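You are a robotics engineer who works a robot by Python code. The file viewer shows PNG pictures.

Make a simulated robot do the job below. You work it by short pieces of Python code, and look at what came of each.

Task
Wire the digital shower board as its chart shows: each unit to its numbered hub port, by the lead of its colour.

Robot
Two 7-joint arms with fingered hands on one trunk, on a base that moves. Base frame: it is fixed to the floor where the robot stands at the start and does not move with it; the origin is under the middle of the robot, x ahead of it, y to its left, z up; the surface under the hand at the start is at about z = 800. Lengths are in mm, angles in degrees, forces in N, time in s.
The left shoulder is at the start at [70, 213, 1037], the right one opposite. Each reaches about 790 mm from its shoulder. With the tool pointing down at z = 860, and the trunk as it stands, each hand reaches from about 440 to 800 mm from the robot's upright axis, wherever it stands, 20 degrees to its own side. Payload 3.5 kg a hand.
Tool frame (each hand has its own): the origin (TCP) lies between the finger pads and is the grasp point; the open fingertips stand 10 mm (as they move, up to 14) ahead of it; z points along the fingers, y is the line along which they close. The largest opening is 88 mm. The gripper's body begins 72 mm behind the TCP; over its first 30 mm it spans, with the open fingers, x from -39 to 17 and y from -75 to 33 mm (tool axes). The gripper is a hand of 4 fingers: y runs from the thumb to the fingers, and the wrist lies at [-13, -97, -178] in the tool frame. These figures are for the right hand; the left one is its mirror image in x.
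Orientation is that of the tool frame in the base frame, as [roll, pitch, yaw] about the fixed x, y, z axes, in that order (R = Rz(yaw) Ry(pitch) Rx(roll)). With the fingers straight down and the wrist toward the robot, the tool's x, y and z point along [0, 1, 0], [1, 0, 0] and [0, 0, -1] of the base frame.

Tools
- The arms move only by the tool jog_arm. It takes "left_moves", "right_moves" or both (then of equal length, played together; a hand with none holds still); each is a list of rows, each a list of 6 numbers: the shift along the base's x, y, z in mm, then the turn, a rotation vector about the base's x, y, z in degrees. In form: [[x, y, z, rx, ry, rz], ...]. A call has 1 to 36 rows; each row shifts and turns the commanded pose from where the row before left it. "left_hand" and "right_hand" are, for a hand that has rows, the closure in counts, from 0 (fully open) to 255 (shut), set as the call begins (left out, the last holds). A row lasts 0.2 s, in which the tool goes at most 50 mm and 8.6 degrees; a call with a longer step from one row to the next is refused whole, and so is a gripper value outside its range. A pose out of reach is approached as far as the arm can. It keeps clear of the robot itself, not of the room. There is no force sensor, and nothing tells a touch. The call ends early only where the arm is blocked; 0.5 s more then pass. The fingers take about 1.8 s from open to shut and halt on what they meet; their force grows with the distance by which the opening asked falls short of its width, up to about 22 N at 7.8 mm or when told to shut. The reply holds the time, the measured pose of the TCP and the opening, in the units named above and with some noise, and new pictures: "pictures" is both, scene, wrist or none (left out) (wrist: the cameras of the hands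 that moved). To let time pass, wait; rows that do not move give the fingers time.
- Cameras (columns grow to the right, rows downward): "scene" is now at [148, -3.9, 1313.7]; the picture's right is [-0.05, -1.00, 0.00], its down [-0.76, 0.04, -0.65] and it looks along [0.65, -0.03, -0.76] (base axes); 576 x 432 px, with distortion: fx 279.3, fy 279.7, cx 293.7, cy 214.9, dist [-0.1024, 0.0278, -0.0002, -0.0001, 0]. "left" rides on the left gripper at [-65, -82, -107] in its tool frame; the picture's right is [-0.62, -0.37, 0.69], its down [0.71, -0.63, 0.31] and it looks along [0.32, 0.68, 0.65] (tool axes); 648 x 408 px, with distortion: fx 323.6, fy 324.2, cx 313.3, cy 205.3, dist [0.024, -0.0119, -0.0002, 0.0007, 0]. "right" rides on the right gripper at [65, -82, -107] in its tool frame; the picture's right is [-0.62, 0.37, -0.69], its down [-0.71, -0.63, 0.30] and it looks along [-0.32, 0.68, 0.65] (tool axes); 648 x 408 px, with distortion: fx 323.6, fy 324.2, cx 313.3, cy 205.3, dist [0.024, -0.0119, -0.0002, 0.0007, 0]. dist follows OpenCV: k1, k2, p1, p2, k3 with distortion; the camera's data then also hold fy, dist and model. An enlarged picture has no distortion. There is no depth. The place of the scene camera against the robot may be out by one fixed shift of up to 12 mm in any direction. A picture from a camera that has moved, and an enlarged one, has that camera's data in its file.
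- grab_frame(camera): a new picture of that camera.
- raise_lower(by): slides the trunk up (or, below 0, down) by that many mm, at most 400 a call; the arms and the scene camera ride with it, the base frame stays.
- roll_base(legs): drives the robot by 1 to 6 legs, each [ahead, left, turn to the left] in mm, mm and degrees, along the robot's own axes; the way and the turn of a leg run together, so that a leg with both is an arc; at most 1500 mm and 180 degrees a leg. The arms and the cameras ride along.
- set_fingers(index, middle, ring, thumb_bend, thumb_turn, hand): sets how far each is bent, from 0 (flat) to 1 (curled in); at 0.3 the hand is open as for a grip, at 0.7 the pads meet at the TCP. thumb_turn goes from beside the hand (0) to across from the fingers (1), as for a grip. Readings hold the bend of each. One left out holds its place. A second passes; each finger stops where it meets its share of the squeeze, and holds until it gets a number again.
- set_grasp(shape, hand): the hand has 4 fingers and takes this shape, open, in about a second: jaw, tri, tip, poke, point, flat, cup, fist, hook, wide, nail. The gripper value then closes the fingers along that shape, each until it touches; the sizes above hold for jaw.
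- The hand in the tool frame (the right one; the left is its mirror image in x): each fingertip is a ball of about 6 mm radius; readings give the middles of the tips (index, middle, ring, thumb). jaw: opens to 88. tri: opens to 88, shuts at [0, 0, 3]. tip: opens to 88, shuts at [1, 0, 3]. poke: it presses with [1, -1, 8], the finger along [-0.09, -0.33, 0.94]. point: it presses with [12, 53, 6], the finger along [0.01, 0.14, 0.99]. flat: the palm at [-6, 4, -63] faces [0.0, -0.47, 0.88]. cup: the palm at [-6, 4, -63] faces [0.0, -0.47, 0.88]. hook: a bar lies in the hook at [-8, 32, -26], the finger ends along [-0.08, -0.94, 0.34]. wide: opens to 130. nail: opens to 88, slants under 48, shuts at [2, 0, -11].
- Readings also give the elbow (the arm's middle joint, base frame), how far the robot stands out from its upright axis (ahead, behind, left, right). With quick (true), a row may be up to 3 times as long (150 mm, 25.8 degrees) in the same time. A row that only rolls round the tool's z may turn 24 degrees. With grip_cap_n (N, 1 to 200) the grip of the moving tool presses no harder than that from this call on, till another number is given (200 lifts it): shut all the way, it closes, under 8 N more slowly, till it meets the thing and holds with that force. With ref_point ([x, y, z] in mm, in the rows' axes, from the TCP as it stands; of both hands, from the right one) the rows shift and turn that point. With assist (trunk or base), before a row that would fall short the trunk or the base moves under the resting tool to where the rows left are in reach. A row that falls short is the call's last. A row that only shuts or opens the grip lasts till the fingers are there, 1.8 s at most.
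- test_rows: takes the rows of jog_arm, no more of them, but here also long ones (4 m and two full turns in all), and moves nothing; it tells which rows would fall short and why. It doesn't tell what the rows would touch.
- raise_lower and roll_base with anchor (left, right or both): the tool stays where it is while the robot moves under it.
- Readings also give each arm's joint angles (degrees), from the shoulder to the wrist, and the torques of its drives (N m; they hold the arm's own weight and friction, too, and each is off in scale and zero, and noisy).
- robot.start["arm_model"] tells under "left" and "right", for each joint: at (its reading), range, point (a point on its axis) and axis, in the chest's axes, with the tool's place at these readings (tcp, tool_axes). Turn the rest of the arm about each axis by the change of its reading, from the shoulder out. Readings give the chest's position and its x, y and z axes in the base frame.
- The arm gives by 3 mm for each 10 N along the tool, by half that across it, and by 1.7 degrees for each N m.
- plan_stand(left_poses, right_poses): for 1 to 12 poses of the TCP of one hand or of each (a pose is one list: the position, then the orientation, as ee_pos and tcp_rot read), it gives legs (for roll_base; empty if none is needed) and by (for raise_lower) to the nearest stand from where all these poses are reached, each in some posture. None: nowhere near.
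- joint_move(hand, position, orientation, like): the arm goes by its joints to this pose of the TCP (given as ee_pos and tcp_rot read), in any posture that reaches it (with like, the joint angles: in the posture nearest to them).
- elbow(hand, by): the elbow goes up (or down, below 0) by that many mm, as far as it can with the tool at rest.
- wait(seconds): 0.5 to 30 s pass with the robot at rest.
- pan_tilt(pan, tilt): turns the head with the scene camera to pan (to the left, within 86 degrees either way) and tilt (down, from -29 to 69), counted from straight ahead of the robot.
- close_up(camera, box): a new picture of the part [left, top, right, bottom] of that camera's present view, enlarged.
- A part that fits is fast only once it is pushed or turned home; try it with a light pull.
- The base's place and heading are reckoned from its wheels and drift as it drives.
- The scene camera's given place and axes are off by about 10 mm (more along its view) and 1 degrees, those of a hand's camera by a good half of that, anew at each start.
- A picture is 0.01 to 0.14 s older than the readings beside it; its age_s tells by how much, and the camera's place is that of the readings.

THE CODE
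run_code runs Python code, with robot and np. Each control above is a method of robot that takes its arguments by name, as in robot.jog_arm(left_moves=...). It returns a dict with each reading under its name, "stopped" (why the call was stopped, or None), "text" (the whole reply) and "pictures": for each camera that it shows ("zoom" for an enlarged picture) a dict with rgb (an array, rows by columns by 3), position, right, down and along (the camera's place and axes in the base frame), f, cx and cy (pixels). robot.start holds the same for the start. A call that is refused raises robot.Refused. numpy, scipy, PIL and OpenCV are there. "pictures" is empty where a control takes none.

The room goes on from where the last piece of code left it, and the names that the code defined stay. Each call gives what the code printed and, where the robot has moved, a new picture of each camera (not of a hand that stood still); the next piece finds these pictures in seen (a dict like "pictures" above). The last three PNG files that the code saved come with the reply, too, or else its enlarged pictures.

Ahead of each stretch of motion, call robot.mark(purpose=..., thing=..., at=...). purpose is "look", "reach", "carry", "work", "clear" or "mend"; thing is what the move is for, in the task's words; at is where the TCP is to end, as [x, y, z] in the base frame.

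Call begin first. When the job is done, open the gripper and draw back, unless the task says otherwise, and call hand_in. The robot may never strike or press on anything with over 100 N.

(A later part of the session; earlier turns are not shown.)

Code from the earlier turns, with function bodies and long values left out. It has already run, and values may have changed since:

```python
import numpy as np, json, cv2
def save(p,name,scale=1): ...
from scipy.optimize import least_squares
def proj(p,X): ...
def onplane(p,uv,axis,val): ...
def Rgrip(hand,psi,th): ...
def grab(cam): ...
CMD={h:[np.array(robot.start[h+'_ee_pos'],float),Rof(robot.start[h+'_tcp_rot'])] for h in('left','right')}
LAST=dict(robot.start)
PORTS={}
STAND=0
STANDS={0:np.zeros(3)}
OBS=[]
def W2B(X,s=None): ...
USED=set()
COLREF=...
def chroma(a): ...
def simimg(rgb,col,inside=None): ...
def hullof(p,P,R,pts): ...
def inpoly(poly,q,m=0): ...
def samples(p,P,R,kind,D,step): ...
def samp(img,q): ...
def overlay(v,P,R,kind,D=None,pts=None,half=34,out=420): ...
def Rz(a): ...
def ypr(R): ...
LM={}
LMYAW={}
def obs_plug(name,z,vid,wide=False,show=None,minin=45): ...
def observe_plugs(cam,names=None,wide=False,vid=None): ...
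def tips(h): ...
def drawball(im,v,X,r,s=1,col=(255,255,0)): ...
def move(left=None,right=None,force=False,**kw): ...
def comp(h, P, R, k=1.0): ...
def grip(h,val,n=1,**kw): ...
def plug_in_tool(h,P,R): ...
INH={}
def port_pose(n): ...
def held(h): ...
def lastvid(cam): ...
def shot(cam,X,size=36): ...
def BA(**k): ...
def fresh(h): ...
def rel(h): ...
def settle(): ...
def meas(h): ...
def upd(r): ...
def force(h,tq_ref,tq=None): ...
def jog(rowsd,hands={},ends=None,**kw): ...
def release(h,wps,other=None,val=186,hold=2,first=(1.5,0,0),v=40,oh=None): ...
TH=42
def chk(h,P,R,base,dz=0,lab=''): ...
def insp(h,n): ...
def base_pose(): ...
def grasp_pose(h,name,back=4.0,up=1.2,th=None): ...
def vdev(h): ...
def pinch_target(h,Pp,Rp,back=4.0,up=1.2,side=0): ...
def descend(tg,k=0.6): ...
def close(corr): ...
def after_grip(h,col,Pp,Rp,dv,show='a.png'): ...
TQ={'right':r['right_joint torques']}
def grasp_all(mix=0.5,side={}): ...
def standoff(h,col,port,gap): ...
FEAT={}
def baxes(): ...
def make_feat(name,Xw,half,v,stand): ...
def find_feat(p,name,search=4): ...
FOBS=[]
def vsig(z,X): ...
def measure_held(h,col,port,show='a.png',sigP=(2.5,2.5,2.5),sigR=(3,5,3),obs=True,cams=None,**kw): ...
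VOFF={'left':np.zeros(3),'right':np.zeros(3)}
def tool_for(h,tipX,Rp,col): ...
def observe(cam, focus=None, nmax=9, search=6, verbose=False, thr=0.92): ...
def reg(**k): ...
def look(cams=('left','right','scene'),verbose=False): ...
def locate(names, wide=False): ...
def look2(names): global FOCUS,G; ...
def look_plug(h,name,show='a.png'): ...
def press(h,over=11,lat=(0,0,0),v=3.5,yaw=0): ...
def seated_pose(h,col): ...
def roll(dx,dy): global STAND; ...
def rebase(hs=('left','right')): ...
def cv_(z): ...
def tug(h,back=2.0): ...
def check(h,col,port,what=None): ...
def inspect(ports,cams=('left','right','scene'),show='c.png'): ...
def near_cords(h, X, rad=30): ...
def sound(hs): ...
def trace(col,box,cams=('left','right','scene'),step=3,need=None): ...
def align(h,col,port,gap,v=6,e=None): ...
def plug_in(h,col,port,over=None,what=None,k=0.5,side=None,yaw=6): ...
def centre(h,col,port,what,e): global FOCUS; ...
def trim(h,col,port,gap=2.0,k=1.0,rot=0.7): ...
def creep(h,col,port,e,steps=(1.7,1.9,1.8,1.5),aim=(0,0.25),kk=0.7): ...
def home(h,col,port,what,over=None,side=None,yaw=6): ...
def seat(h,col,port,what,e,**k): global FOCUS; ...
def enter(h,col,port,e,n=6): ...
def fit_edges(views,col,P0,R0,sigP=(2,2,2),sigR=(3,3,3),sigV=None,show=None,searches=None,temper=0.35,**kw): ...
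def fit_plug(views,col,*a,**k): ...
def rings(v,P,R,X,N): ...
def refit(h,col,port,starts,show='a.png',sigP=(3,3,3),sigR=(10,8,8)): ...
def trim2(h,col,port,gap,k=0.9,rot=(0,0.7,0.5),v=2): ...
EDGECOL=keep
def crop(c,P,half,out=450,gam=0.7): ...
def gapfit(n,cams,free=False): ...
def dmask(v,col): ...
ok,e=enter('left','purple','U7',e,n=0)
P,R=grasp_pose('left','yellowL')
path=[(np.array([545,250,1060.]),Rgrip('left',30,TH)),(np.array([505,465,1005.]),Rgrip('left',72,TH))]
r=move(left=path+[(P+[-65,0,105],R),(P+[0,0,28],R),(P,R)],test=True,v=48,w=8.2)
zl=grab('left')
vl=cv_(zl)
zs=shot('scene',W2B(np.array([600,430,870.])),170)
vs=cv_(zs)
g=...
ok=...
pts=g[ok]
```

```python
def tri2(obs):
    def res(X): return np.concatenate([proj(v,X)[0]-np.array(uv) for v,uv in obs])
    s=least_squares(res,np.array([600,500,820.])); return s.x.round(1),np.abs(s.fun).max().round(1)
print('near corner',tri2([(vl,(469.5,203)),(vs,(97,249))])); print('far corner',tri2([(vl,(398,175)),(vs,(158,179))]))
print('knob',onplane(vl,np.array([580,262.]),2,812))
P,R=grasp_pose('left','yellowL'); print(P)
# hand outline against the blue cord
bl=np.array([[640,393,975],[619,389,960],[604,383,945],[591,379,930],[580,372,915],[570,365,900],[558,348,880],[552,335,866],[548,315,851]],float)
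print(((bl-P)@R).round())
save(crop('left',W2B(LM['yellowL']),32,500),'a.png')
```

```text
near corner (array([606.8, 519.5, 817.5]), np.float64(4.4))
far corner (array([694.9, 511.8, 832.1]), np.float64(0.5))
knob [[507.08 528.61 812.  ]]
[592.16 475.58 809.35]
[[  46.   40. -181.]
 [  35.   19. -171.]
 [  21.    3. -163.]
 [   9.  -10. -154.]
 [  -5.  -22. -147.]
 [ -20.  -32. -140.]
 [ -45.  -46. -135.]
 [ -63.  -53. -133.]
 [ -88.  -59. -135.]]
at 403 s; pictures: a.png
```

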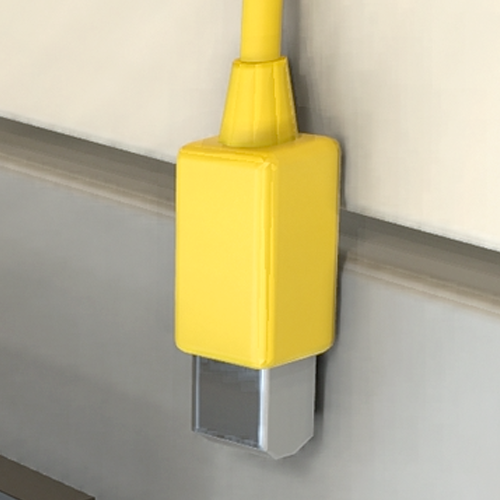

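```python
X=W2B(LM['yellowL']); zs_=[shot(c,X,36) for c in ('left','scene')]
Pf,Rf,info=fit_plug([cv_(z) for z in zs_],'yellow',X,Rz(LMYAW['yellowL']+np.degrees(STANDS[STAND][2])),sigP=(2,2,0.6),sigR=(3,3,4),sigV=[0.8,0.4],show='b.png'); print(Pf-X,ypr(Rf),info['off'])
P,R=grasp_pose('left','yellowL')
move(left=[(P+[-55,0,95],R),(P+[-8,0,40],R),(P+[0,0,28],R)],v=36,w=8,rad=30)
look2({'left':'yellowL'})
```

```text
[-0.12 -0.12 -0.1 ] [95.58 -0.13  1.19] [[ 0.46 -0.2 ]
 [-0.07 -0.02]]
left P [593.03 476.46 838.06] err [0.87 0.88 0.71] rot err [-0.53  0.84 -0.88] open 23.6 q [113.7, 57.0, 45.1, 65.7, 41.4, 22.2, -93.2] elbow [247.4, 319.2, 1094.5]
t 405.1 base [4.4, -129.8, -0.0] chest [7.6, -131.2, 1038.9] stopped None
reg: chi 0.35 max 1.5 stand [ 2.58 -3.58] -0.23 | l 0 [-0. -0. -0.] [-0.  0.  0.] s 16 [ 0.3 -0.1 -0.4] [-0.01 -0.03  0.01]
yellowL d [-1.98  0.17 -0.5 ] yaw [95.8  -0.42  0.21] n 55 61 off [0.25 0.1 ]
at 405 s; pictures: scene, left, b.png, a.png
```

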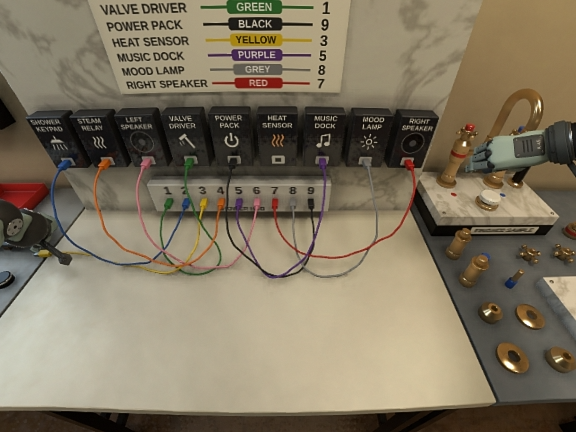

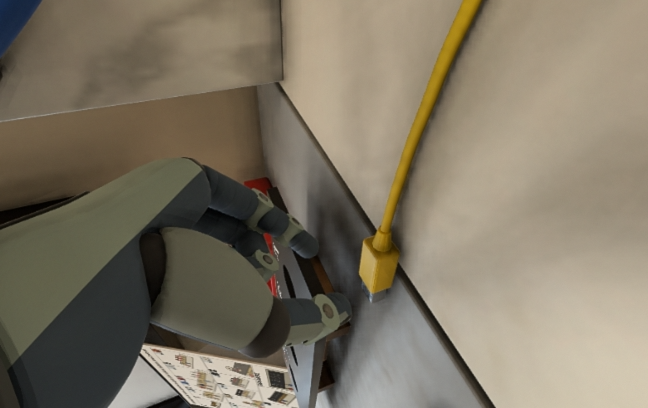

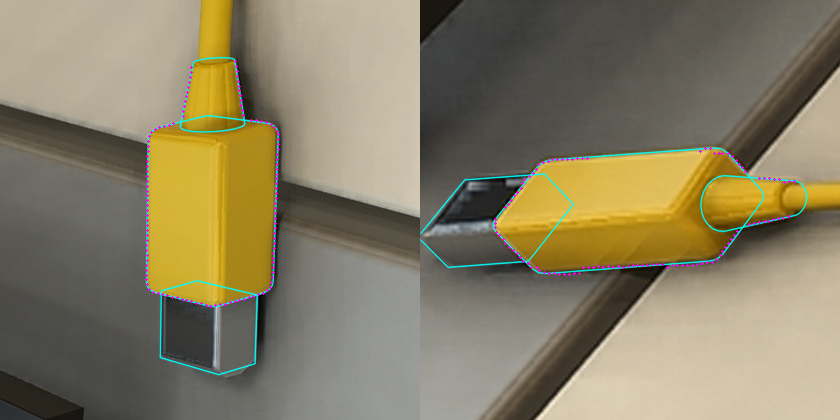

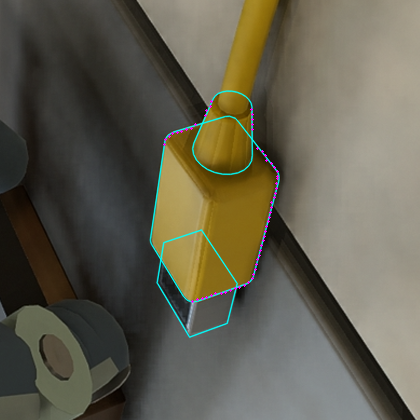

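```python
ok=grasp_all(mix=0.9); print(ok,sound(['left'])); VOFF['left']=np.zeros(3)
```

```text
left off target [ 0.37 -0.27 -0.37]
left closed 7.6 [-0.9, 9.3, 2.8] [0.0, -13.2, 2.0]
left in tool: before [3.46 1.21 7.54] fit [ 3.97 -0.79  7.72] ypr [94.07 -0.59  1.6 ] 27 28
True True
at 408 s; pictures: scene, left, a.png
```

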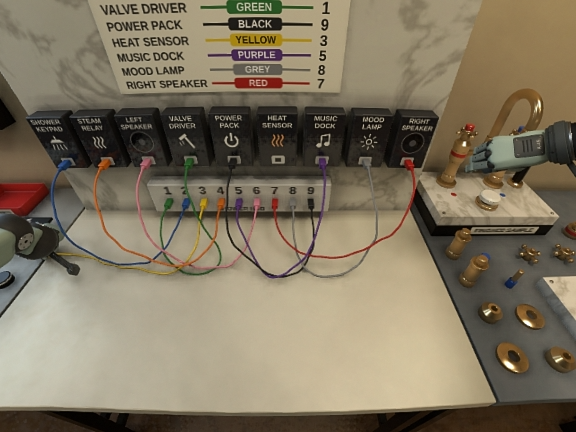

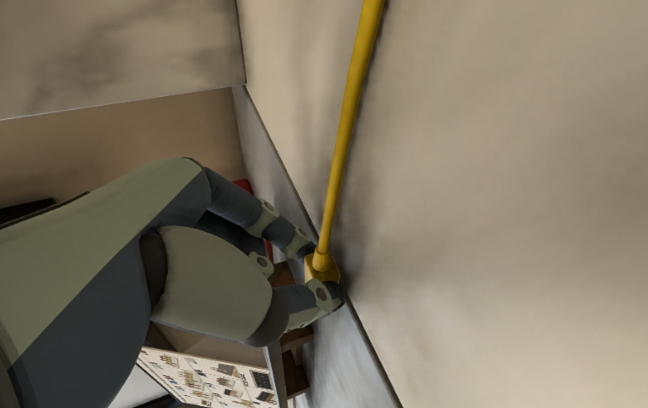

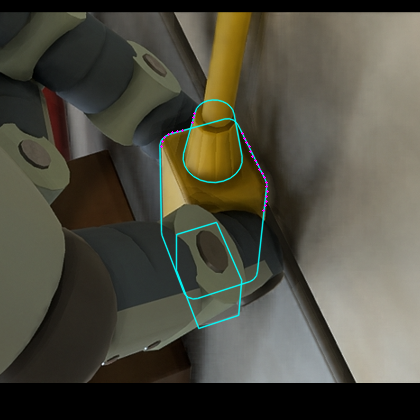

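```python
Ps,Rs=standoff('left','yellow','U6',12); P0=CMD['left'][0]
robot.mark(purpose='carry',thing='yellow lead, plug to the heat sensor',at=[float(x) for x in Ps.round()])
path=[(P0+[-6,-6,32],None),(np.array([480,445,850.]),Rgrip('left',95,TH)),(np.array([420,365,900.]),Rgrip('left',75,TH)),(np.array([440,200,1010.]),Rgrip('left',35,TH)),(np.array([500,-30,1030.]),Rgrip('left',0,TH))]
r=move(left=path+[(Ps+[-40,2,5],Rs),(Ps,Rs),(Ps+[36,0,0],Rs)],test=True,v=40,w=8.2)
if 'short' not in r['text']: move(left=path,v=36,w=8.0,rad=50)
```

```text
24 rows: every row is in reach
left fingertips at the last pose, as now bent (base frame): [[706.0, -112.0, 990.0], [680.0, -99.0, 1031.0], [687.0, -97.0, 1045.0], [706.0, -91.0, 992.0]]
left P [ 500.54  -30.71 1029.81] err [ 0.54 -0.71 -0.19] rot err [ 0.54  0.18 -1.13] open 7.5 q [135.0, 51.9, 73.8, 119.4, 43.0, -10.1, -113.0] elbow [226.8, 294.7, 1177.0]
t 412.4 base [4.4, -129.8, -0.0] chest [8.2, -131.0, 1037.9] stopped None
at 413 s; pictures: scene, left
```

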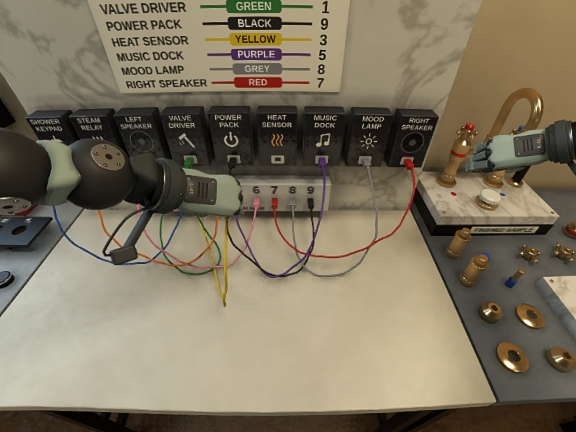

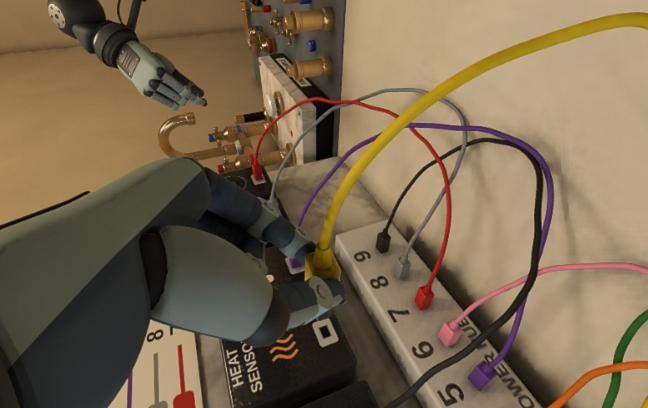

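```python
h='left'; z=shot(h,held(h)[0],30); Pf,Rf,info=fit_plug([cv_(z)],'yellow',*held(h),sigP=(1.0,0.8,1.0),sigR=(4,5,3),show='b.png'); INH[h]=plug_in_tool(h,Pf,Rf); print(INH[h][0],ypr(Rf),info['inl'])
Ps,Rs=standoff('left','yellow','U6',11)
move(left=[(Ps+[-45,3,6],Rs),(Ps,Rs)],v=30,rad=30)
FOCUS=[W2B(PORTS['U6'])]
e=measure_held('left','yellow','U6',sigP=(2,2,2),sigR=(4,6,3)); print(LAST['left_fingertips'])
```

```text
[ 3.37 -0.57  7.84] [-0.02 -1.36  1.07] 41
left P [ 671.4  -101.44  993.95] err [0.02 2.39 0.9 ] rot err [ 0.91  0.33 -1.23] open 6.8 q [118.6, 21.7, 67.6, 70.6, 30.6, -22.6, -125.6] elbow [328.6, 165.3, 1163.2]
t 415.3 base [4.4, -129.8, -0.0] chest [8.4, -131.3, 1036.4] stopped None
reg: chi 0.37 max 1.7 stand [ 2.9  -3.14] -0.2 | l 6 [-1.1 -0.8  0.3] [-0.04 -0.01 -0.07] r 8 [-0.4 -0.4 -0.6] [-0.   -0.04  0.02] s 8 [ 0.3  0.2 -0.4] [ 0.01 -0.05  0.  ]
yellow U6 TIP [-12.95  -1.27   2.96] ypr [-6.4  0.5  8.4] in tool [ 4.4 -1.1  6.1] chg [ 1.  -0.5 -1.7] n 118 156 sd [0.2 0.2 0.2 0.5 0.3 0.8] sv [0.2 0.2 0.3] off [-0.  -0.1  0.1  0.1 -0.1  0.1]
[[-0.7, 9.4, 4.3], [6.9, -2.0, -49.4], [22.0, -4.1, -54.7], [3.5, -11.1, 1.8]]
at 416 s; pictures: scene, left, b.png, a.png
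```

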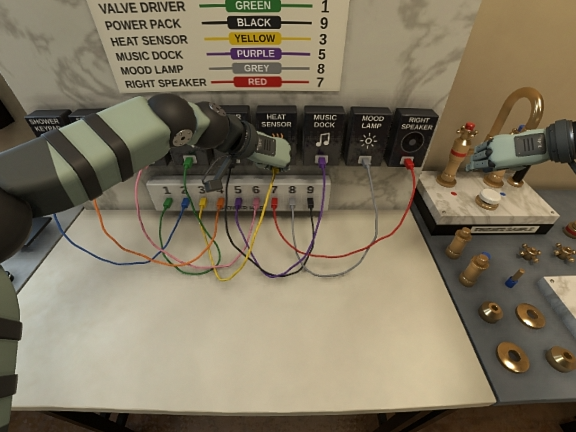

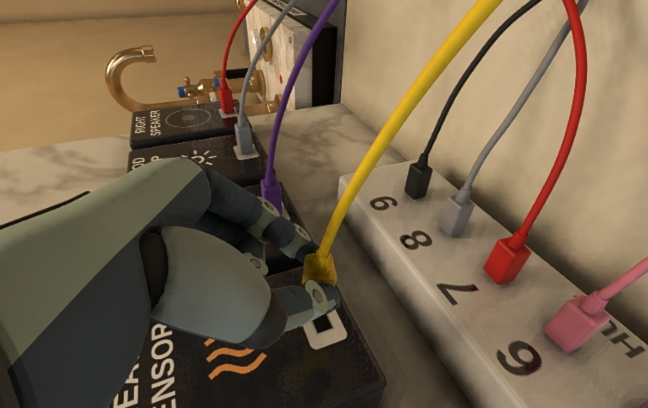

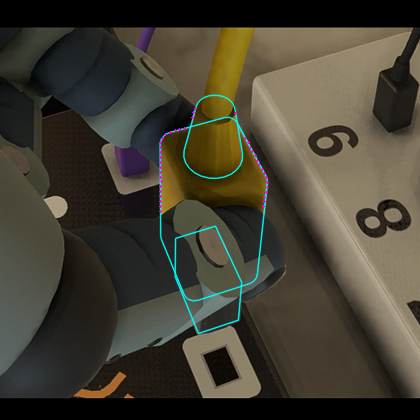

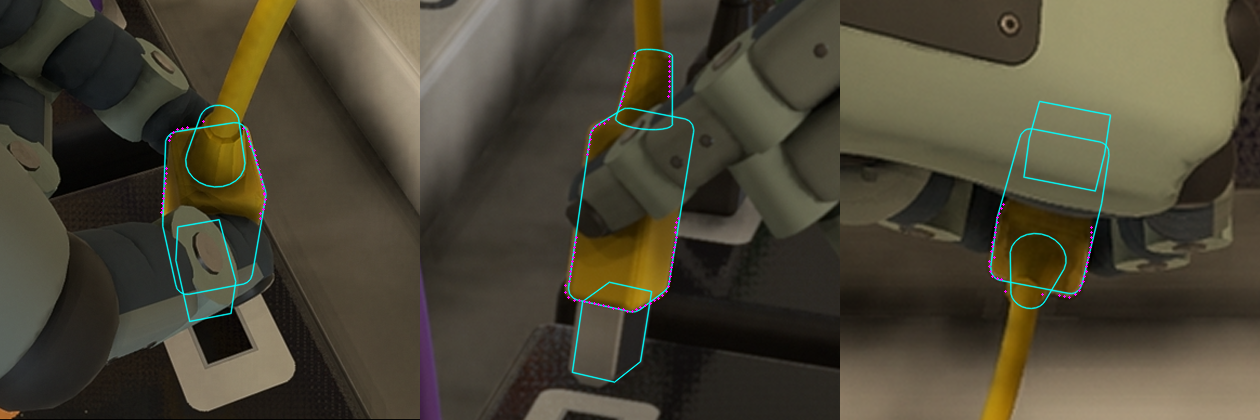

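```python
EDGECOL.add('yellow'); e=measure_held('left','yellow','U6',sigP=(1.2,1.2,1.2),sigR=(4,3,3),obs=False)
```

```text
yellow U6 TIP [-13.18  -1.91   3.07] ypr [-7.5  0.4  9.1] in tool [ 4.3 -1.   6. ] chg [-0.1  0.1 -0.1] n 159 317 sd [0.  0.  0.  0.1 0.1 0.1] sv [0.2 0.2 0.3] off [-0.  -0.   0.1  0.1 -0.1  0.2]
at 416 s; pictures: a.png
```

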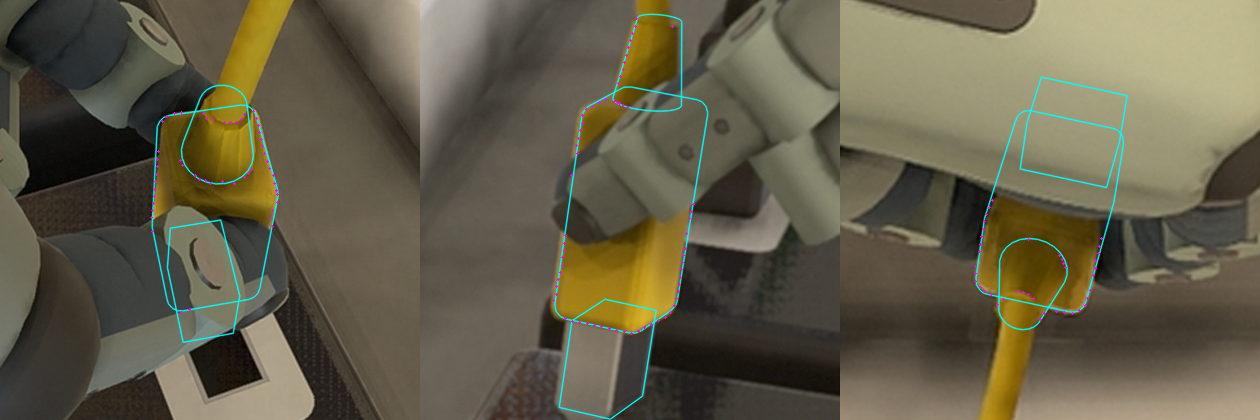

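```python
upd(robot.wait(seconds=1.0)); print(LAST['left_fingertips'],LAST['left_opening'])
EDGECOL.discard('yellow'); e=measure_held('left','yellow','U6',sigP=(2,2,2),sigR=(6,4,5))
```

```text
[[-0.6, 8.6, 3.0], [6.9, -2.0, -49.4], [22.0, -4.1, -54.7], [-3.3, -12.0, 1.7]] 7.3
reg: chi 1.32 max 13.7 stand [ 3.02 -2.9 ] -0.19 | l 7 [-0.9 -0.7  0.1] [-0.03 -0.04 -0.06] r 8 [-0.2 -0.3 -0.6] [-0.   -0.04  0.03] s 8 [ 0.4  0.3 -0.4] [ 0.01 -0.06  0.02]
yellow U6 TIP [-15.24   5.74  -0.6 ] ypr [ 6.9  2.6 -5.5] in tool [ 1.1 -2.3  6.5] chg [-3.2 -1.3  0.5] n 130 176 sd [0.2 0.2 0.2 0.6 0.2 0.4] sv [0.2 0.2 0.3] off [ 0.1 -0.   0.2  0.1 -0.   0.2]
at 417 s; pictures: scene, a.png
```

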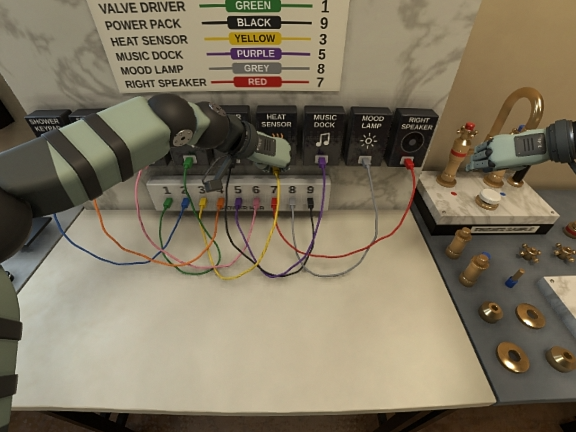

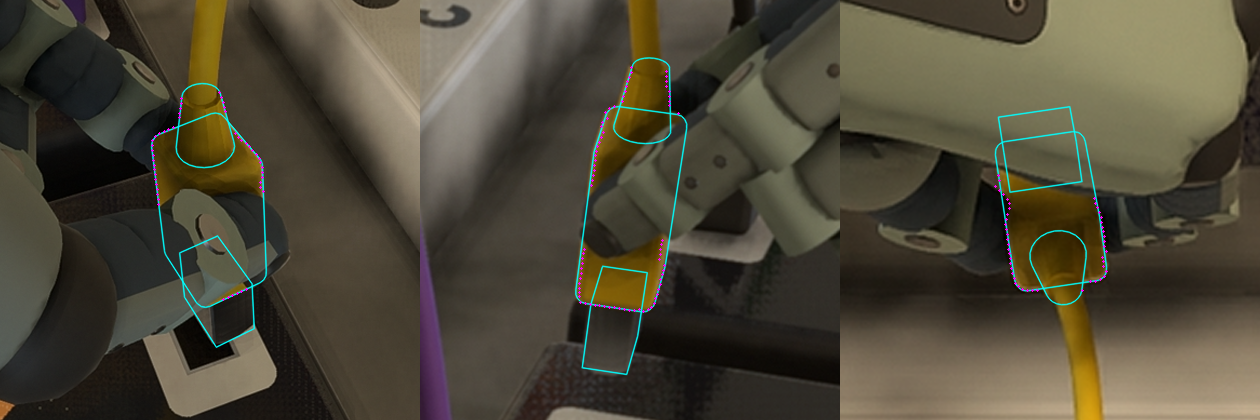

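```python
for i in range(4):
    r=upd(robot.wait(seconds=0.5)); print(r.get('time',r.get('t')),LAST['left_fingertips'][0],LAST['left_fingertips'][3],LAST['left_opening'],LAST['left_bend'])
e=measure_held('left','yellow','U6',sigP=(2,2,2),sigR=(6,4,5))
```

```text
417.5 [-0.6, 8.6, 3.0] [-4.7, -10.9, 2.2] 7.3 [0.66, 1.0, 1.0, 0.65, 0.99]
418.0 [-1.1, 10.3, 4.1] [-0.4, -10.8, 2.6] 6.9 [0.66, 1.0, 1.0, 0.65, 1.0]
419.3 [-0.8, 8.6, 4.1] [1.7, -11.1, 2.5] 6.8 [0.66, 1.0, 1.0, 0.65, 1.0]
420.8 [-1.0, 9.7, 3.5] [-1.9, -10.7, 1.8] 7.2 [0.66, 1.0, 1.0, 0.65, 1.0]
reg: chi 2.27 max 20.4 stand [ 3.18 -2.62] -0.17 | l 7 [-0.9 -0.5  0.2] [-0.02 -0.05 -0.02] r 8 [-0.1 -0.2 -0.6] [ 0.   -0.04  0.03] s 7 [ 0.4  0.4 -0.5] [ 0.01 -0.07  0.04]
yellow U6 TIP [-14.3    2.62   0.92] ypr [1.4 1.2 0.5] in tool [ 2.4 -1.7  6.4] chg [ 1.2  0.6 -0. ] n 125 168 sd [0.2 0.2 0.2 0.5 0.2 0.5] sv [0.2 0.2 0.3] off [ 0.1 -0.1  0.2  0.1 -0.   0.2]
at 421 s; pictures: scene, a.png
```

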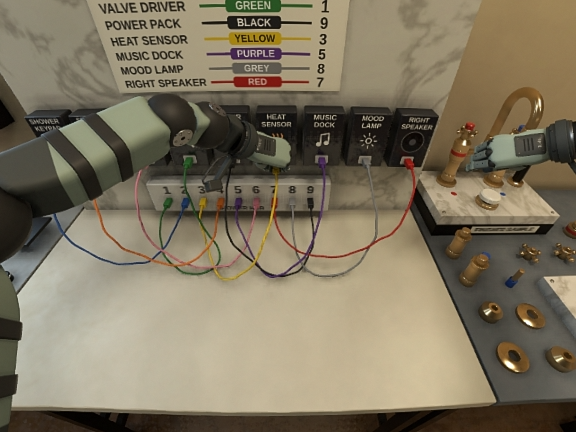

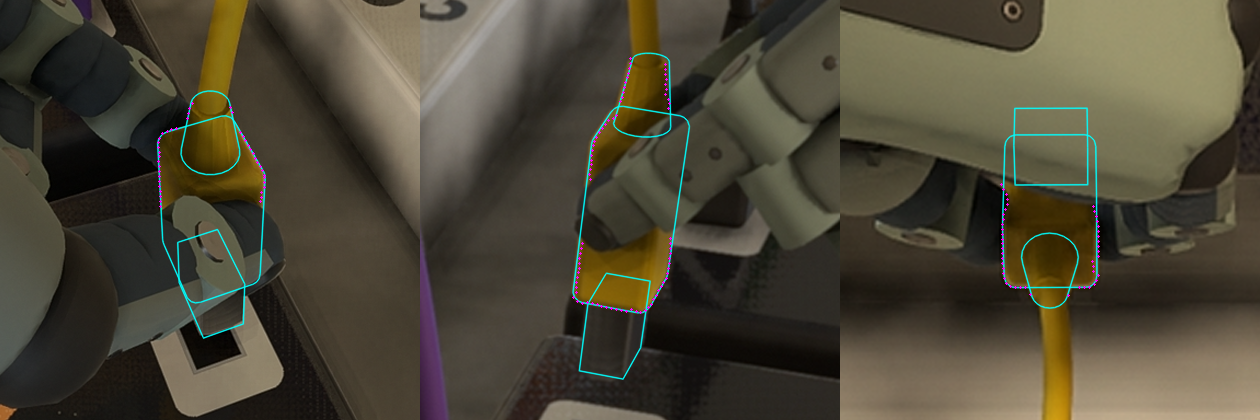

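```python
for i in range(2):
    r=upd(robot.wait(seconds=0.5)); print(r.get('time',r.get('t')),LAST['left_fingertips'][0],LAST['left_fingertips'][3],LAST['left_opening'],LAST['left_bend'])
e=measure_held('left','yellow','U6',sigP=(2,2,2),sigR=(6,4,5))
```

```text
421.3 [-1.0, 9.7, 3.5] [-1.9, -10.7, 1.8] 7.2 [0.66, 1.0, 1.0, 0.65, 1.0]
421.8 [-1.0, 9.7, 3.5] [-0.5, -10.6, 2.0] 7.2 [0.66, 1.0, 1.0, 0.65, 1.0]
reg: chi 3.32 max 24.0 stand [ 3.49 -2.54] -0.18 | l 7 [-0.6 -0.4  0.2] [-0.02 -0.04 -0.01] r 8 [ 0.1 -0.1 -0.6] [ 0.   -0.05  0.01] s 7 [ 0.5  0.4 -0.6] [ 0.01 -0.08  0.05]
yellow U6 TIP [-14.04   1.71   1.44] ypr [-0.2  1.   2.1] in tool [ 2.8 -1.5  6.4] chg [ 0.5  0.2 -0.1] n 121 163 sd [0.2 0.2 0.2 0.5 0.2 0.5] sv [0.2 0.2 0.3] off [ 0.1 -0.   0.2  0.1 -0.   0.2]
at 422 s; pictures: scene, a.png
```

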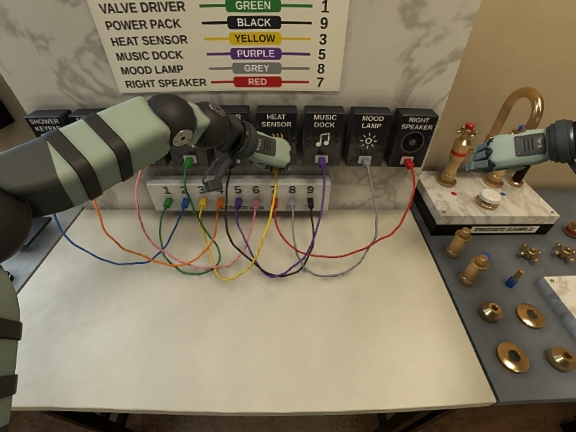

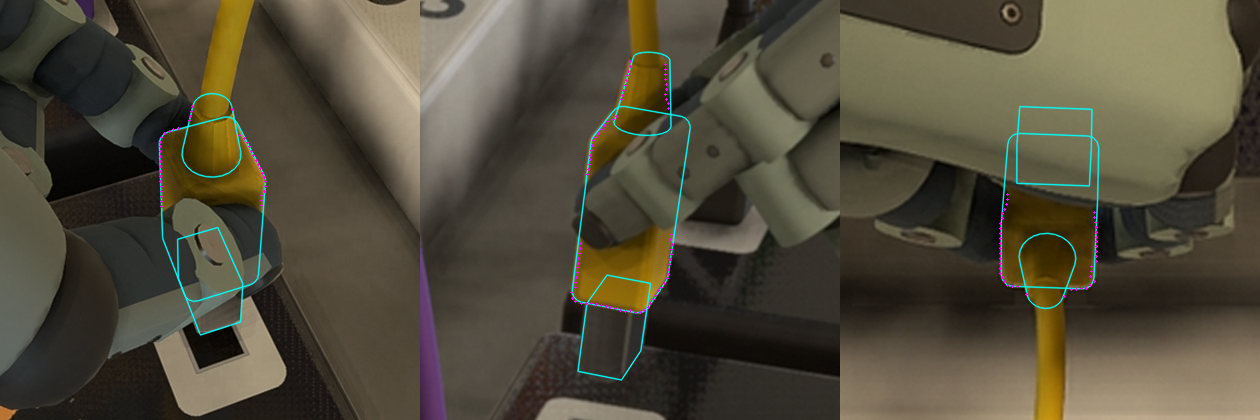

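```python
import io,contextlib,re
def regmax():
    s=io.StringIO()
    with contextlib.redirect_stdout(s): reg()
    return float(re.search(r'max ([\d.]+)',s.getvalue()).group(1))
v0=lastvid('left')-16; names=sorted({o[1] for o in FOBS if o[0]>=v0}); print(names,[ (o[0],o[1]) for o in OBS if o[0]>=lastvid('left')])
full=list(FOBS)
for n in [n for n in names if n[0]=='c']:
    FOBS[:]=[o for o in full if not(o[0]>=v0 and o[1]==n)]; print(n,regmax(),end='; ')
FOBS[:]=full; print(type(FEAT),[k for k in FEAT if k.startswith('c6')])
```

```text
['c60', 'c61', 'c62', 'd1', 'd3', 'd4', 'd6', 'd7', 'd8', 'd9', 'i1', 'i2', 'i3', 'i5', 'i6', 'i7', 'i8', 'i9', 'n1', 'n2', 'n3', 'n5', 'n6', 'n7', 'n8', 'n9', 't2'] [(507, 'U6')]
c60 24.0; c61 24.0; c62 1.7; <class 'dict'> ['c60', 'c61', 'c62', 'c63']
at 422 s; pictures: none, as the robot has not moved
```

```python
FOBS[:]=[o for o in full if not(o[0]>=v0 and o[1]=='c62')]
_observe=observe
def observe(cam,*a,**k):
    n0=len(FOBS); r=_observe(cam,*a,**k)
    if cam=='left': FOBS[n0:]=[o for o in FOBS[n0:] if o[1]!='c62']
    return r
reg(); e=measure_held('left','yellow','U6',sigP=(1.5,1.5,1.5),sigR=(3,3,3))
robot.mark(purpose='work',thing='yellow lead, plug into the heat sensor',at=[float(x) for x in (W2B(PORTS['U6'])+[-20,0,4]).round()])
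trim2('left','yellow','U6',4.5,k=1.0,rot=(0.6,0.6,0.6),v=2.5)
e=measure_held('left','yellow','U6',sigP=(1.5,1.5,1.5),sigR=(4,3,4)); print(LAST['left_fingertips'])
```

```text
reg: chi 0.43 max 1.7 stand [ 3.54 -2.57] -0.19 | l 6 [-0.6 -0.4  0.3] [-0.03 -0.03 -0.01] r 8 [ 0.1 -0.1 -0.6] [ 0.   -0.05  0.01] s 7 [ 0.6  0.4 -0.6] [ 0.01 -0.08  0.04]
reg: chi 2.37 max 24.0 stand [ 3.53 -2.56] -0.19 | l 7 [-0.6 -0.4  0.2] [-0.03 -0.04 -0.01] r 8 [ 0.  -0.1 -0.6] [-0.   -0.04  0.01] s 7 [ 0.6  0.4 -0.6] [ 0.02 -0.08  0.04]
yellow U6 TIP [-14.03   1.78   1.45] ypr [-0.   0.9  2.1] in tool [ 2.9 -1.5  6.4] chg [ 0. -0. -0.] n 122 163 sd [0.2 0.2 0.2 0.5 0.2 0.5] sv [0.2 0.2 0.3] off [ 0.1 -0.   0.2  0.1 -0.   0.2]
trim [ 9.49 -1.78 -1.73] [-1.24 -0.55  0.02]
reg: chi 2.37 max 24.0 stand [ 3.46 -2.58] -0.19 | l 6 [-0.1 -0.2  0.4] [-0.06 -0.07  0.02] r 7 [ 0.  -0.  -0.6] [-0.   -0.04  0.01] s 8 [ 0.5  0.4 -0.5] [ 0.   -0.08  0.05]
yellow U6 TIP [-4.16 -1.64  0.26] ypr [-0.1  0.1  0.8] in tool [ 3.3 -1.4  6.6] chg [0.4 0.1 0.2] n 115 158 sd [0.2 0.2 0.2 0.5 0.2 0.5] sv [0.2 0.2 0.3] off [ 0.1 -0.1  0.1  0.  -0.  -0.2]
[[-1.0, 9.7, 3.5], [6.9, -2.0, -49.4], [22.0, -4.1, -54.7], [-0.5, -10.6, 2.0]]
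at 424 s; pictures: scene, left, a.png
```

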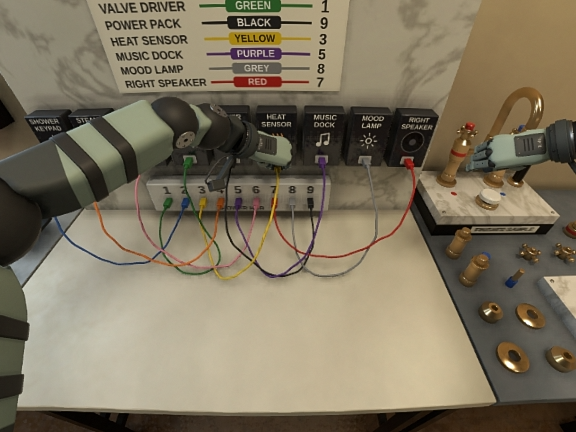

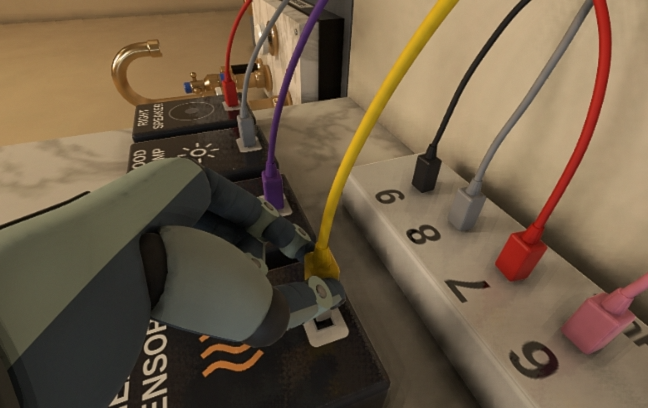

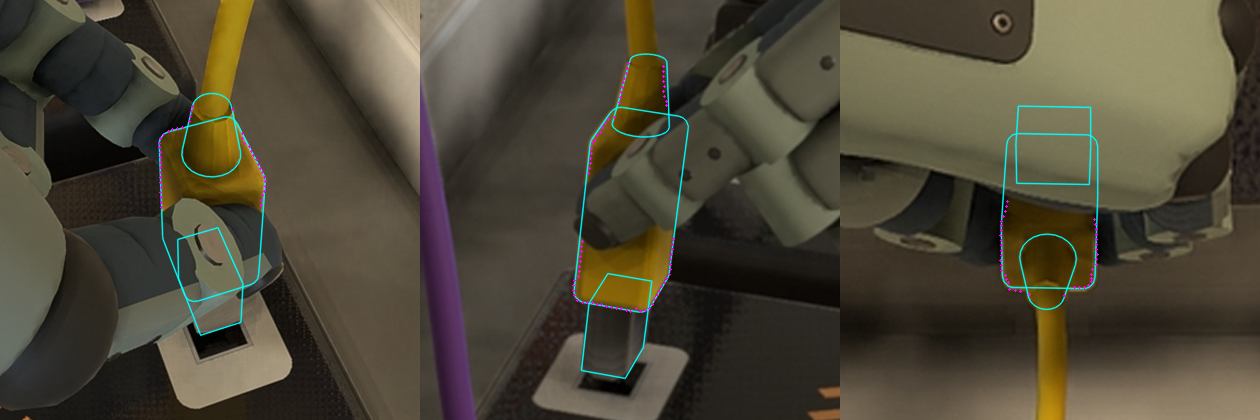

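```python
TQ['left']=LAST['left_joint torques']; X,Rp=port_pose('U6')
move(left=[(CMD['left'][0]+Rp@np.array([2.4,1.1,0.1]),None)],v=1.3,quiet=True)
e=measure_held('left','yellow','U6',sigP=(1.3,1.3,1.3),sigR=(3,3,3),show='b.png')
EDGECOL.add('yellow'); e2=measure_held('left','yellow','U6',sigP=(1,1,1),sigR=(3,2,2),obs=False); EDGECOL.discard('yellow')
save(np.concatenate([crop(c,W2B(PORTS['U6'])-[3,0,0],14,480) for c in ('left','right')],1),'c.png')
```

```text
reg: chi 2.39 max 24.0 stand [ 3.29 -2.63] -0.18 | l 6 [0.2 0.1 0.3] [-0.07 -0.07  0.03] r 7 [-0.  -0.1 -0.6] [-0.   -0.04  0.02] s 7 [ 0.5  0.3 -0.5] [ 0.02 -0.07  0.03]
yellow U6 TIP [-2.06 -0.55 -0.41] ypr [-0.3  0.2  1. ] in tool [ 3.2 -1.4  6.6] chg [-0. -0. -0.] n 119 159 sd [0.2 0.2 0.2 0.5 0.2 0.5] sv [0.2 0.2 0.3] off [ 0.1 -0.1  0.1  0.  -0.1 -0.1]
yellow U6 TIP [-2.17 -0.35 -0.17] ypr [ 0.1 -0.5  1.7] in tool [ 3.1 -1.4  6.6] chg [-0.1 -0.  -0. ] n 156 315 sd [0.  0.  0.  0.1 0.1 0.1] sv [0.2 0.2 0.3] off [-0.1  0.  -0.   0.  -0.   0.2]
at 424 s; pictures: scene, b.png, a.png, c.png
```

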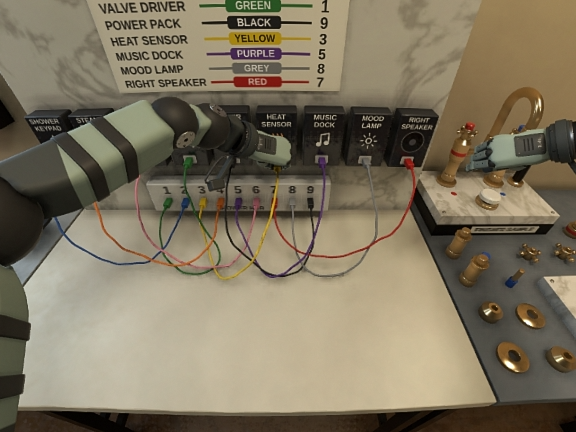

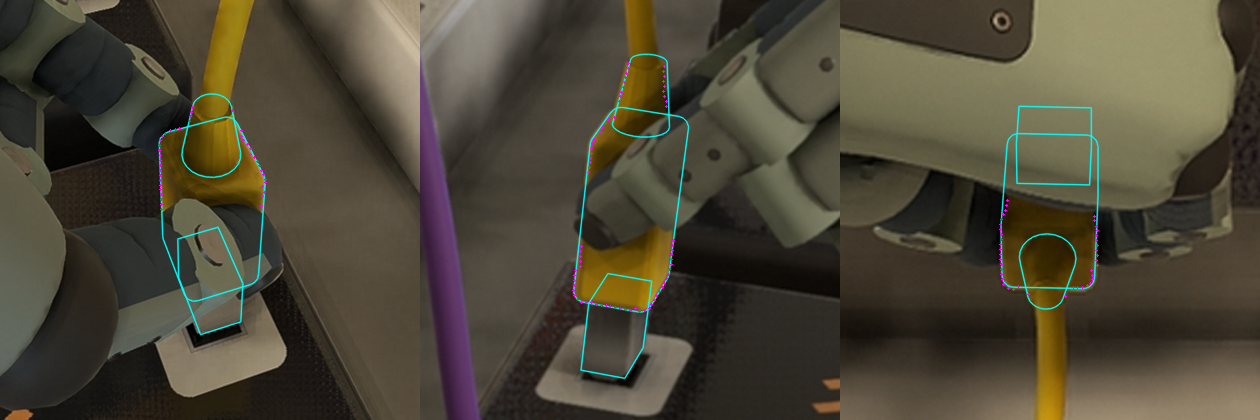

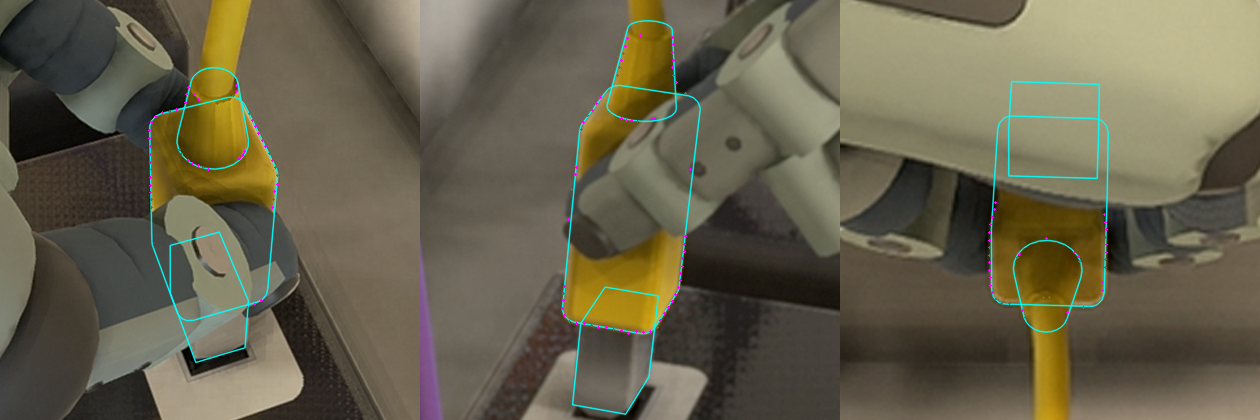

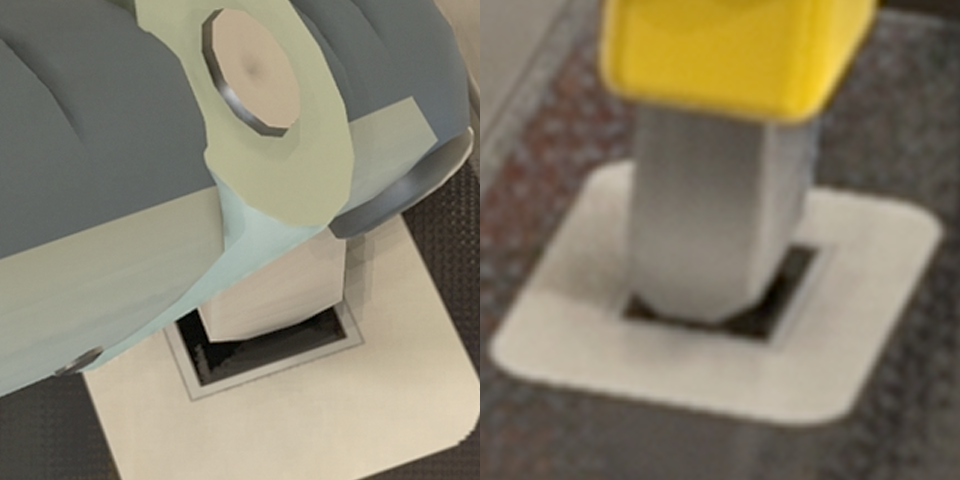

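```python
move(left=[(CMD['left'][0]+Rp@np.array([4.6,0.3,0.4]),None)],v=1.3,quiet=True)
e=measure_held('left','yellow','U6',sigP=(1.3,1.3,1.3),sigR=(3,3,3)); print(force('left',TQ['left']),LAST['left_fingertips'])
```

```text
reg: chi 2.41 max 24.1 stand [ 3.17 -2.66] -0.17 | l 6 [-0.2 -0.3 -0.7] [-0.02  0.02  0.01] r 6 [-0.1 -0.  -0.5] [-0.01 -0.03  0.03] s 7 [ 0.4  0.4 -0.5] [ 0.01 -0.07  0.04]
yellow U6 TIP [ 1.93 -0.16  0.23] ypr [0.1 0.8 1.3] in tool [ 2.7 -1.5  6.6] chg [-0.4 -0.1  0. ] n 124 159 sd [0.2 0.2 0.2 0.4 0.2 0.5] sv [0.2 0.2 0.3] off [ 0.1 -0.1 -0.  -0.  -0.1 -0.2]
[ 3.04 -0.13  0.32] [[-1.0, 9.7, 3.5], [6.9, -2.0, -49.4], [22.0, -4.1, -54.7], [-0.5, -10.6, 2.0]]
at 426 s; pictures: scene, left, a.png
```

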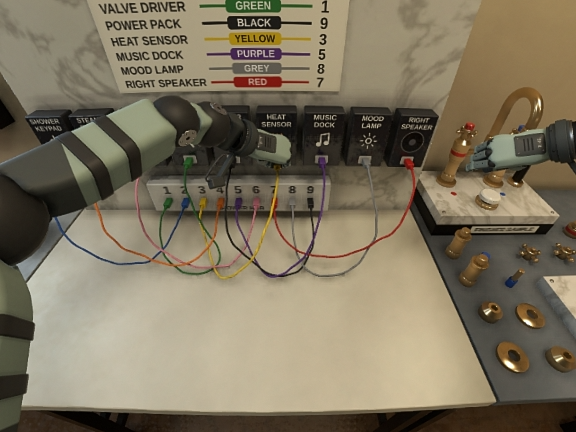

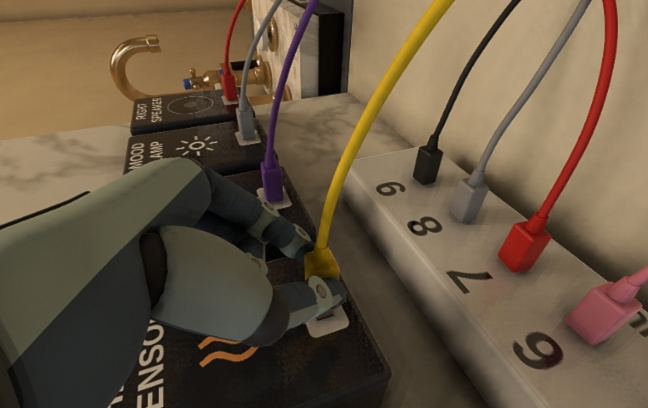

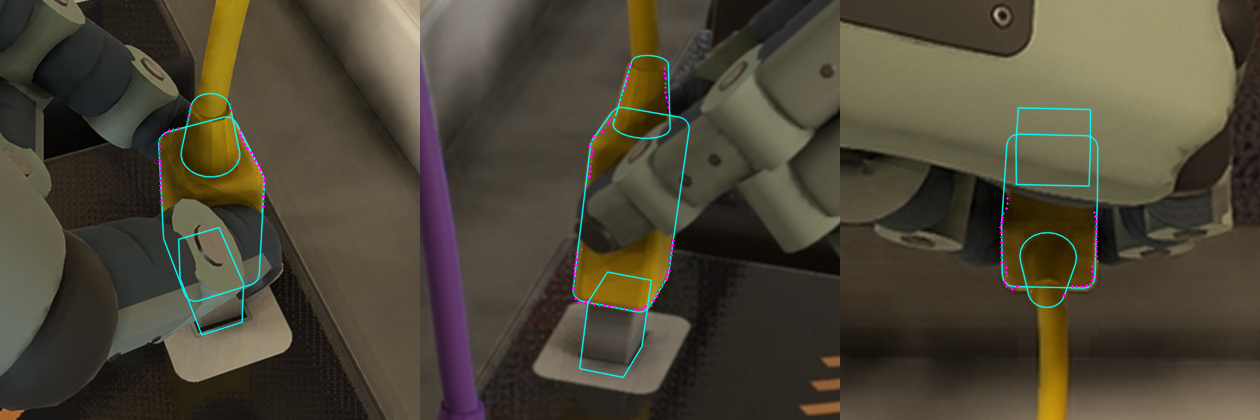

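```python
ok,e=enter('left','yellow','U6',e,n=0); print(ok)
if ok: print(home('left','yellow','U6','the heat sensor',over=10.5,yaw=5))
```

```text
True
force [14.71 -0.72 -0.65] err [-7.07 -1.62  1.58] [-1.7, 9.3, 4.2] [-3.8, -10.9, 1.7]
reg: chi 0.22 max 0.8 stand [ 3.21 -3.05] -0.19 | l 5 [-1.5  0.6  0.6] [-0.03  0.   -0.03] r 5 [ 0.5  0.9 -0.5] [ 0.03 -0.05 -0.03] s 6 [ 0.4  0.2 -0.4] [ 0.01 -0.06  0.02]
yellow U6 TIP [12.02  1.36  0.65] ypr [ 1.7 -0.1 -1.8] in tool [-0.3 -2.2  5. ] chg [-3.  -0.7 -1.6] n 139 178 sd [0.2 0.2 0.2 0.7 0.2 0.5] sv [0.2 0.2 0.3] off [ 0.1 -0.   0.1 -0.1  0.  -0.1]
pull force [-5.94  2.79 -0.31] err [ 0.44 -0.11  1.16]
reg: chi 0.21 max 0.8 stand [ 3.1  -3.16] -0.18 | l 5 [-0.  -0.1  0.2] [ 0.   -0.03 -0.03] r 5 [ 0.1 -0.1  0.3] [-0.01 -0.    0.02] s 6 [ 0.4  0.1 -0.3] [ 0.02 -0.06  0.  ]
yellow U6 TIP [11.69  1.13  0.43] ypr [ 1.7 -0.  -3.1] in tool [ 2.  -1.7  6.1] chg [2.3 0.5 1.1] n 123 162 sd [0.2 0.2 0.2 0.6 0.2 0.6] sv [0.2 0.2 0.3] off [ 0.1 -0.2  0.  -0.  -0.1 -0.3]
HOLDS
True
at 429 s; pictures: scene, left, a.png
```

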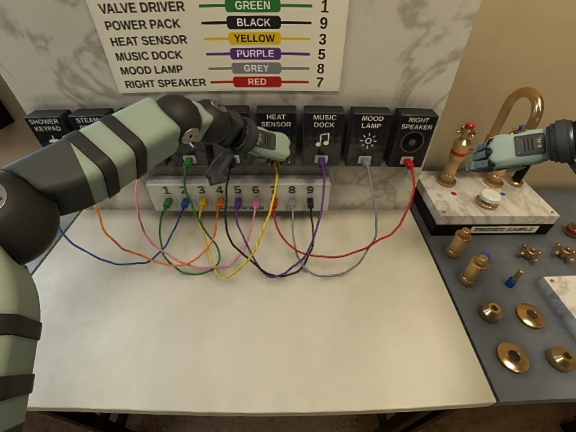

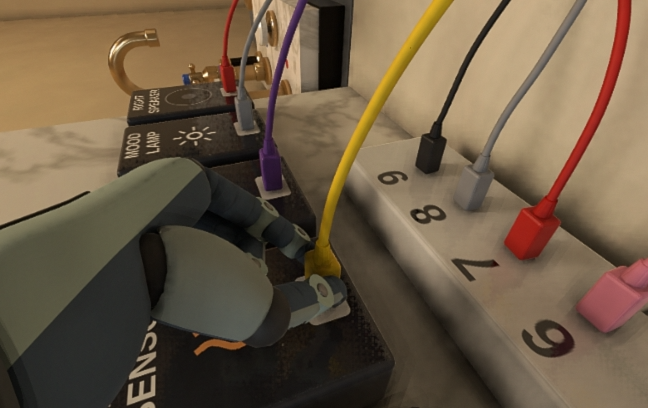

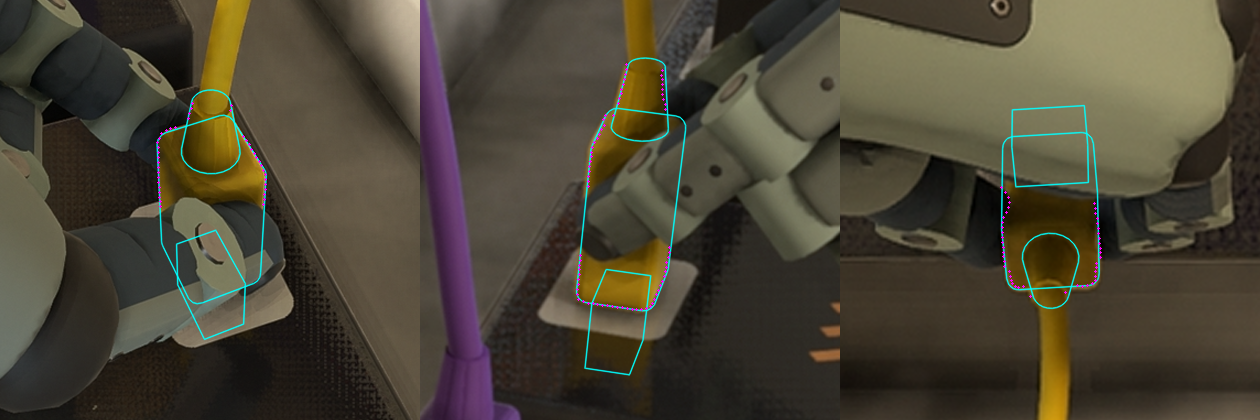

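```python
USED.add('U6')
robot.mark(purpose='clear',thing='yellow lead in the heat sensor',at=[585,130,1065])
release('left',[(np.array([610,-70,1055.]),Rgrip('left',0,TH)),(np.array([585,130,1065.]),Rgrip('left',0,TH))],first=(4,0,0))
look()
keep=set(EDGECOL); EDGECOL|=set(COLREF)
inspect(['U4','U5','U6','U7','U8','U9','H4','H5','H6','H7','H8','H9'],show='a.png')
EDGECOL=keep
```

```text
left P [ 583.38  130.57 1066.17] err [-1.62  0.57  1.17] rot err [ 0.45  0.12 -1.07] open 27.8 q [138.5, 55.9, 62.7, 86.1, 46.4, -36.5, -142.4] elbow [207.1, 311.4, 1171.2]
t 432.3 base [4.4, -129.8, -0.0] chest [8.6, -131.1, 1037.5] stopped None
reg: chi 0.22 max 0.8 stand [ 3.   -3.27] -0.19 | l 7 [ 0.7 -0.7  0.4] [-0.07 -0.02  0.07] r 9 [0.1 0.5 0.9] [-0.01 -0.06  0.04] s 12 [ 0.1  0.2 -0.7] [-0.04 -0.08  0.02]
U4 green gap 0.45 +-0.1 lat [-0.   -0.29] [ 0.4 -1.9 -1.3] ['l', 'r', 's'] 256
U5 black gap 0.62 +-0.1 lat [0.65 0.02] [-2.2 -0.7 -1.8] ['l', 'r', 's'] 253
U6 yellow gap 0.33 +-0.1 lat [0.16 0.09] [ 0.3 -0.2 -1.5] ['l', 'r', 's'] 301
U7 purple gap 0.20 +-0.1 lat [0.25 0.06] [-0.2 -0.5  3.8] ['l', 'r', 's'] 272
U8 grey gap 0.03 +-0.1 lat [-0.32  0.01] [-0.6 -0.  -1.4] ['l', 'r', 's'] 231
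U9 red gap 0.66 +-0.1 lat [-0.01  0.08] [-0.2  0.1 -4.1] ['l', 'r', 's'] 269
H4 orange gap 0.27 +-0.1 lat [-0.05  0.44] [ 0.5  0.1 -4.4] ['l', 'r', 's'] 290
H5 purple gap 0.29 +-0.1 lat [-0.06  0.29] [-0.1 -0.2 -9.8] ['l', 'r', 's'] 288
H6 pink gap 0.65 +-0.1 lat [0.01 0.4 ] [ 0.7 -0.8  0. ] ['l', 'r', 's'] 260
H7 red gap 0.36 +-0.1 lat [0.32 0.08] [-0.7 -1.1  2.2] ['l', 'r', 's'] 255
H8 grey gap 0.55 +-0.1 lat [0.31 0.42] [-0.  -0.6  3.1] ['l', 'r', 's'] 183
H9 black gap 0.17 +-0.1 lat [-0.31  0.06] [ 1.3 -0.  -4. ] ['l', 'r', 's'] 286
at 432 s; pictures: scene, left, a.png
```

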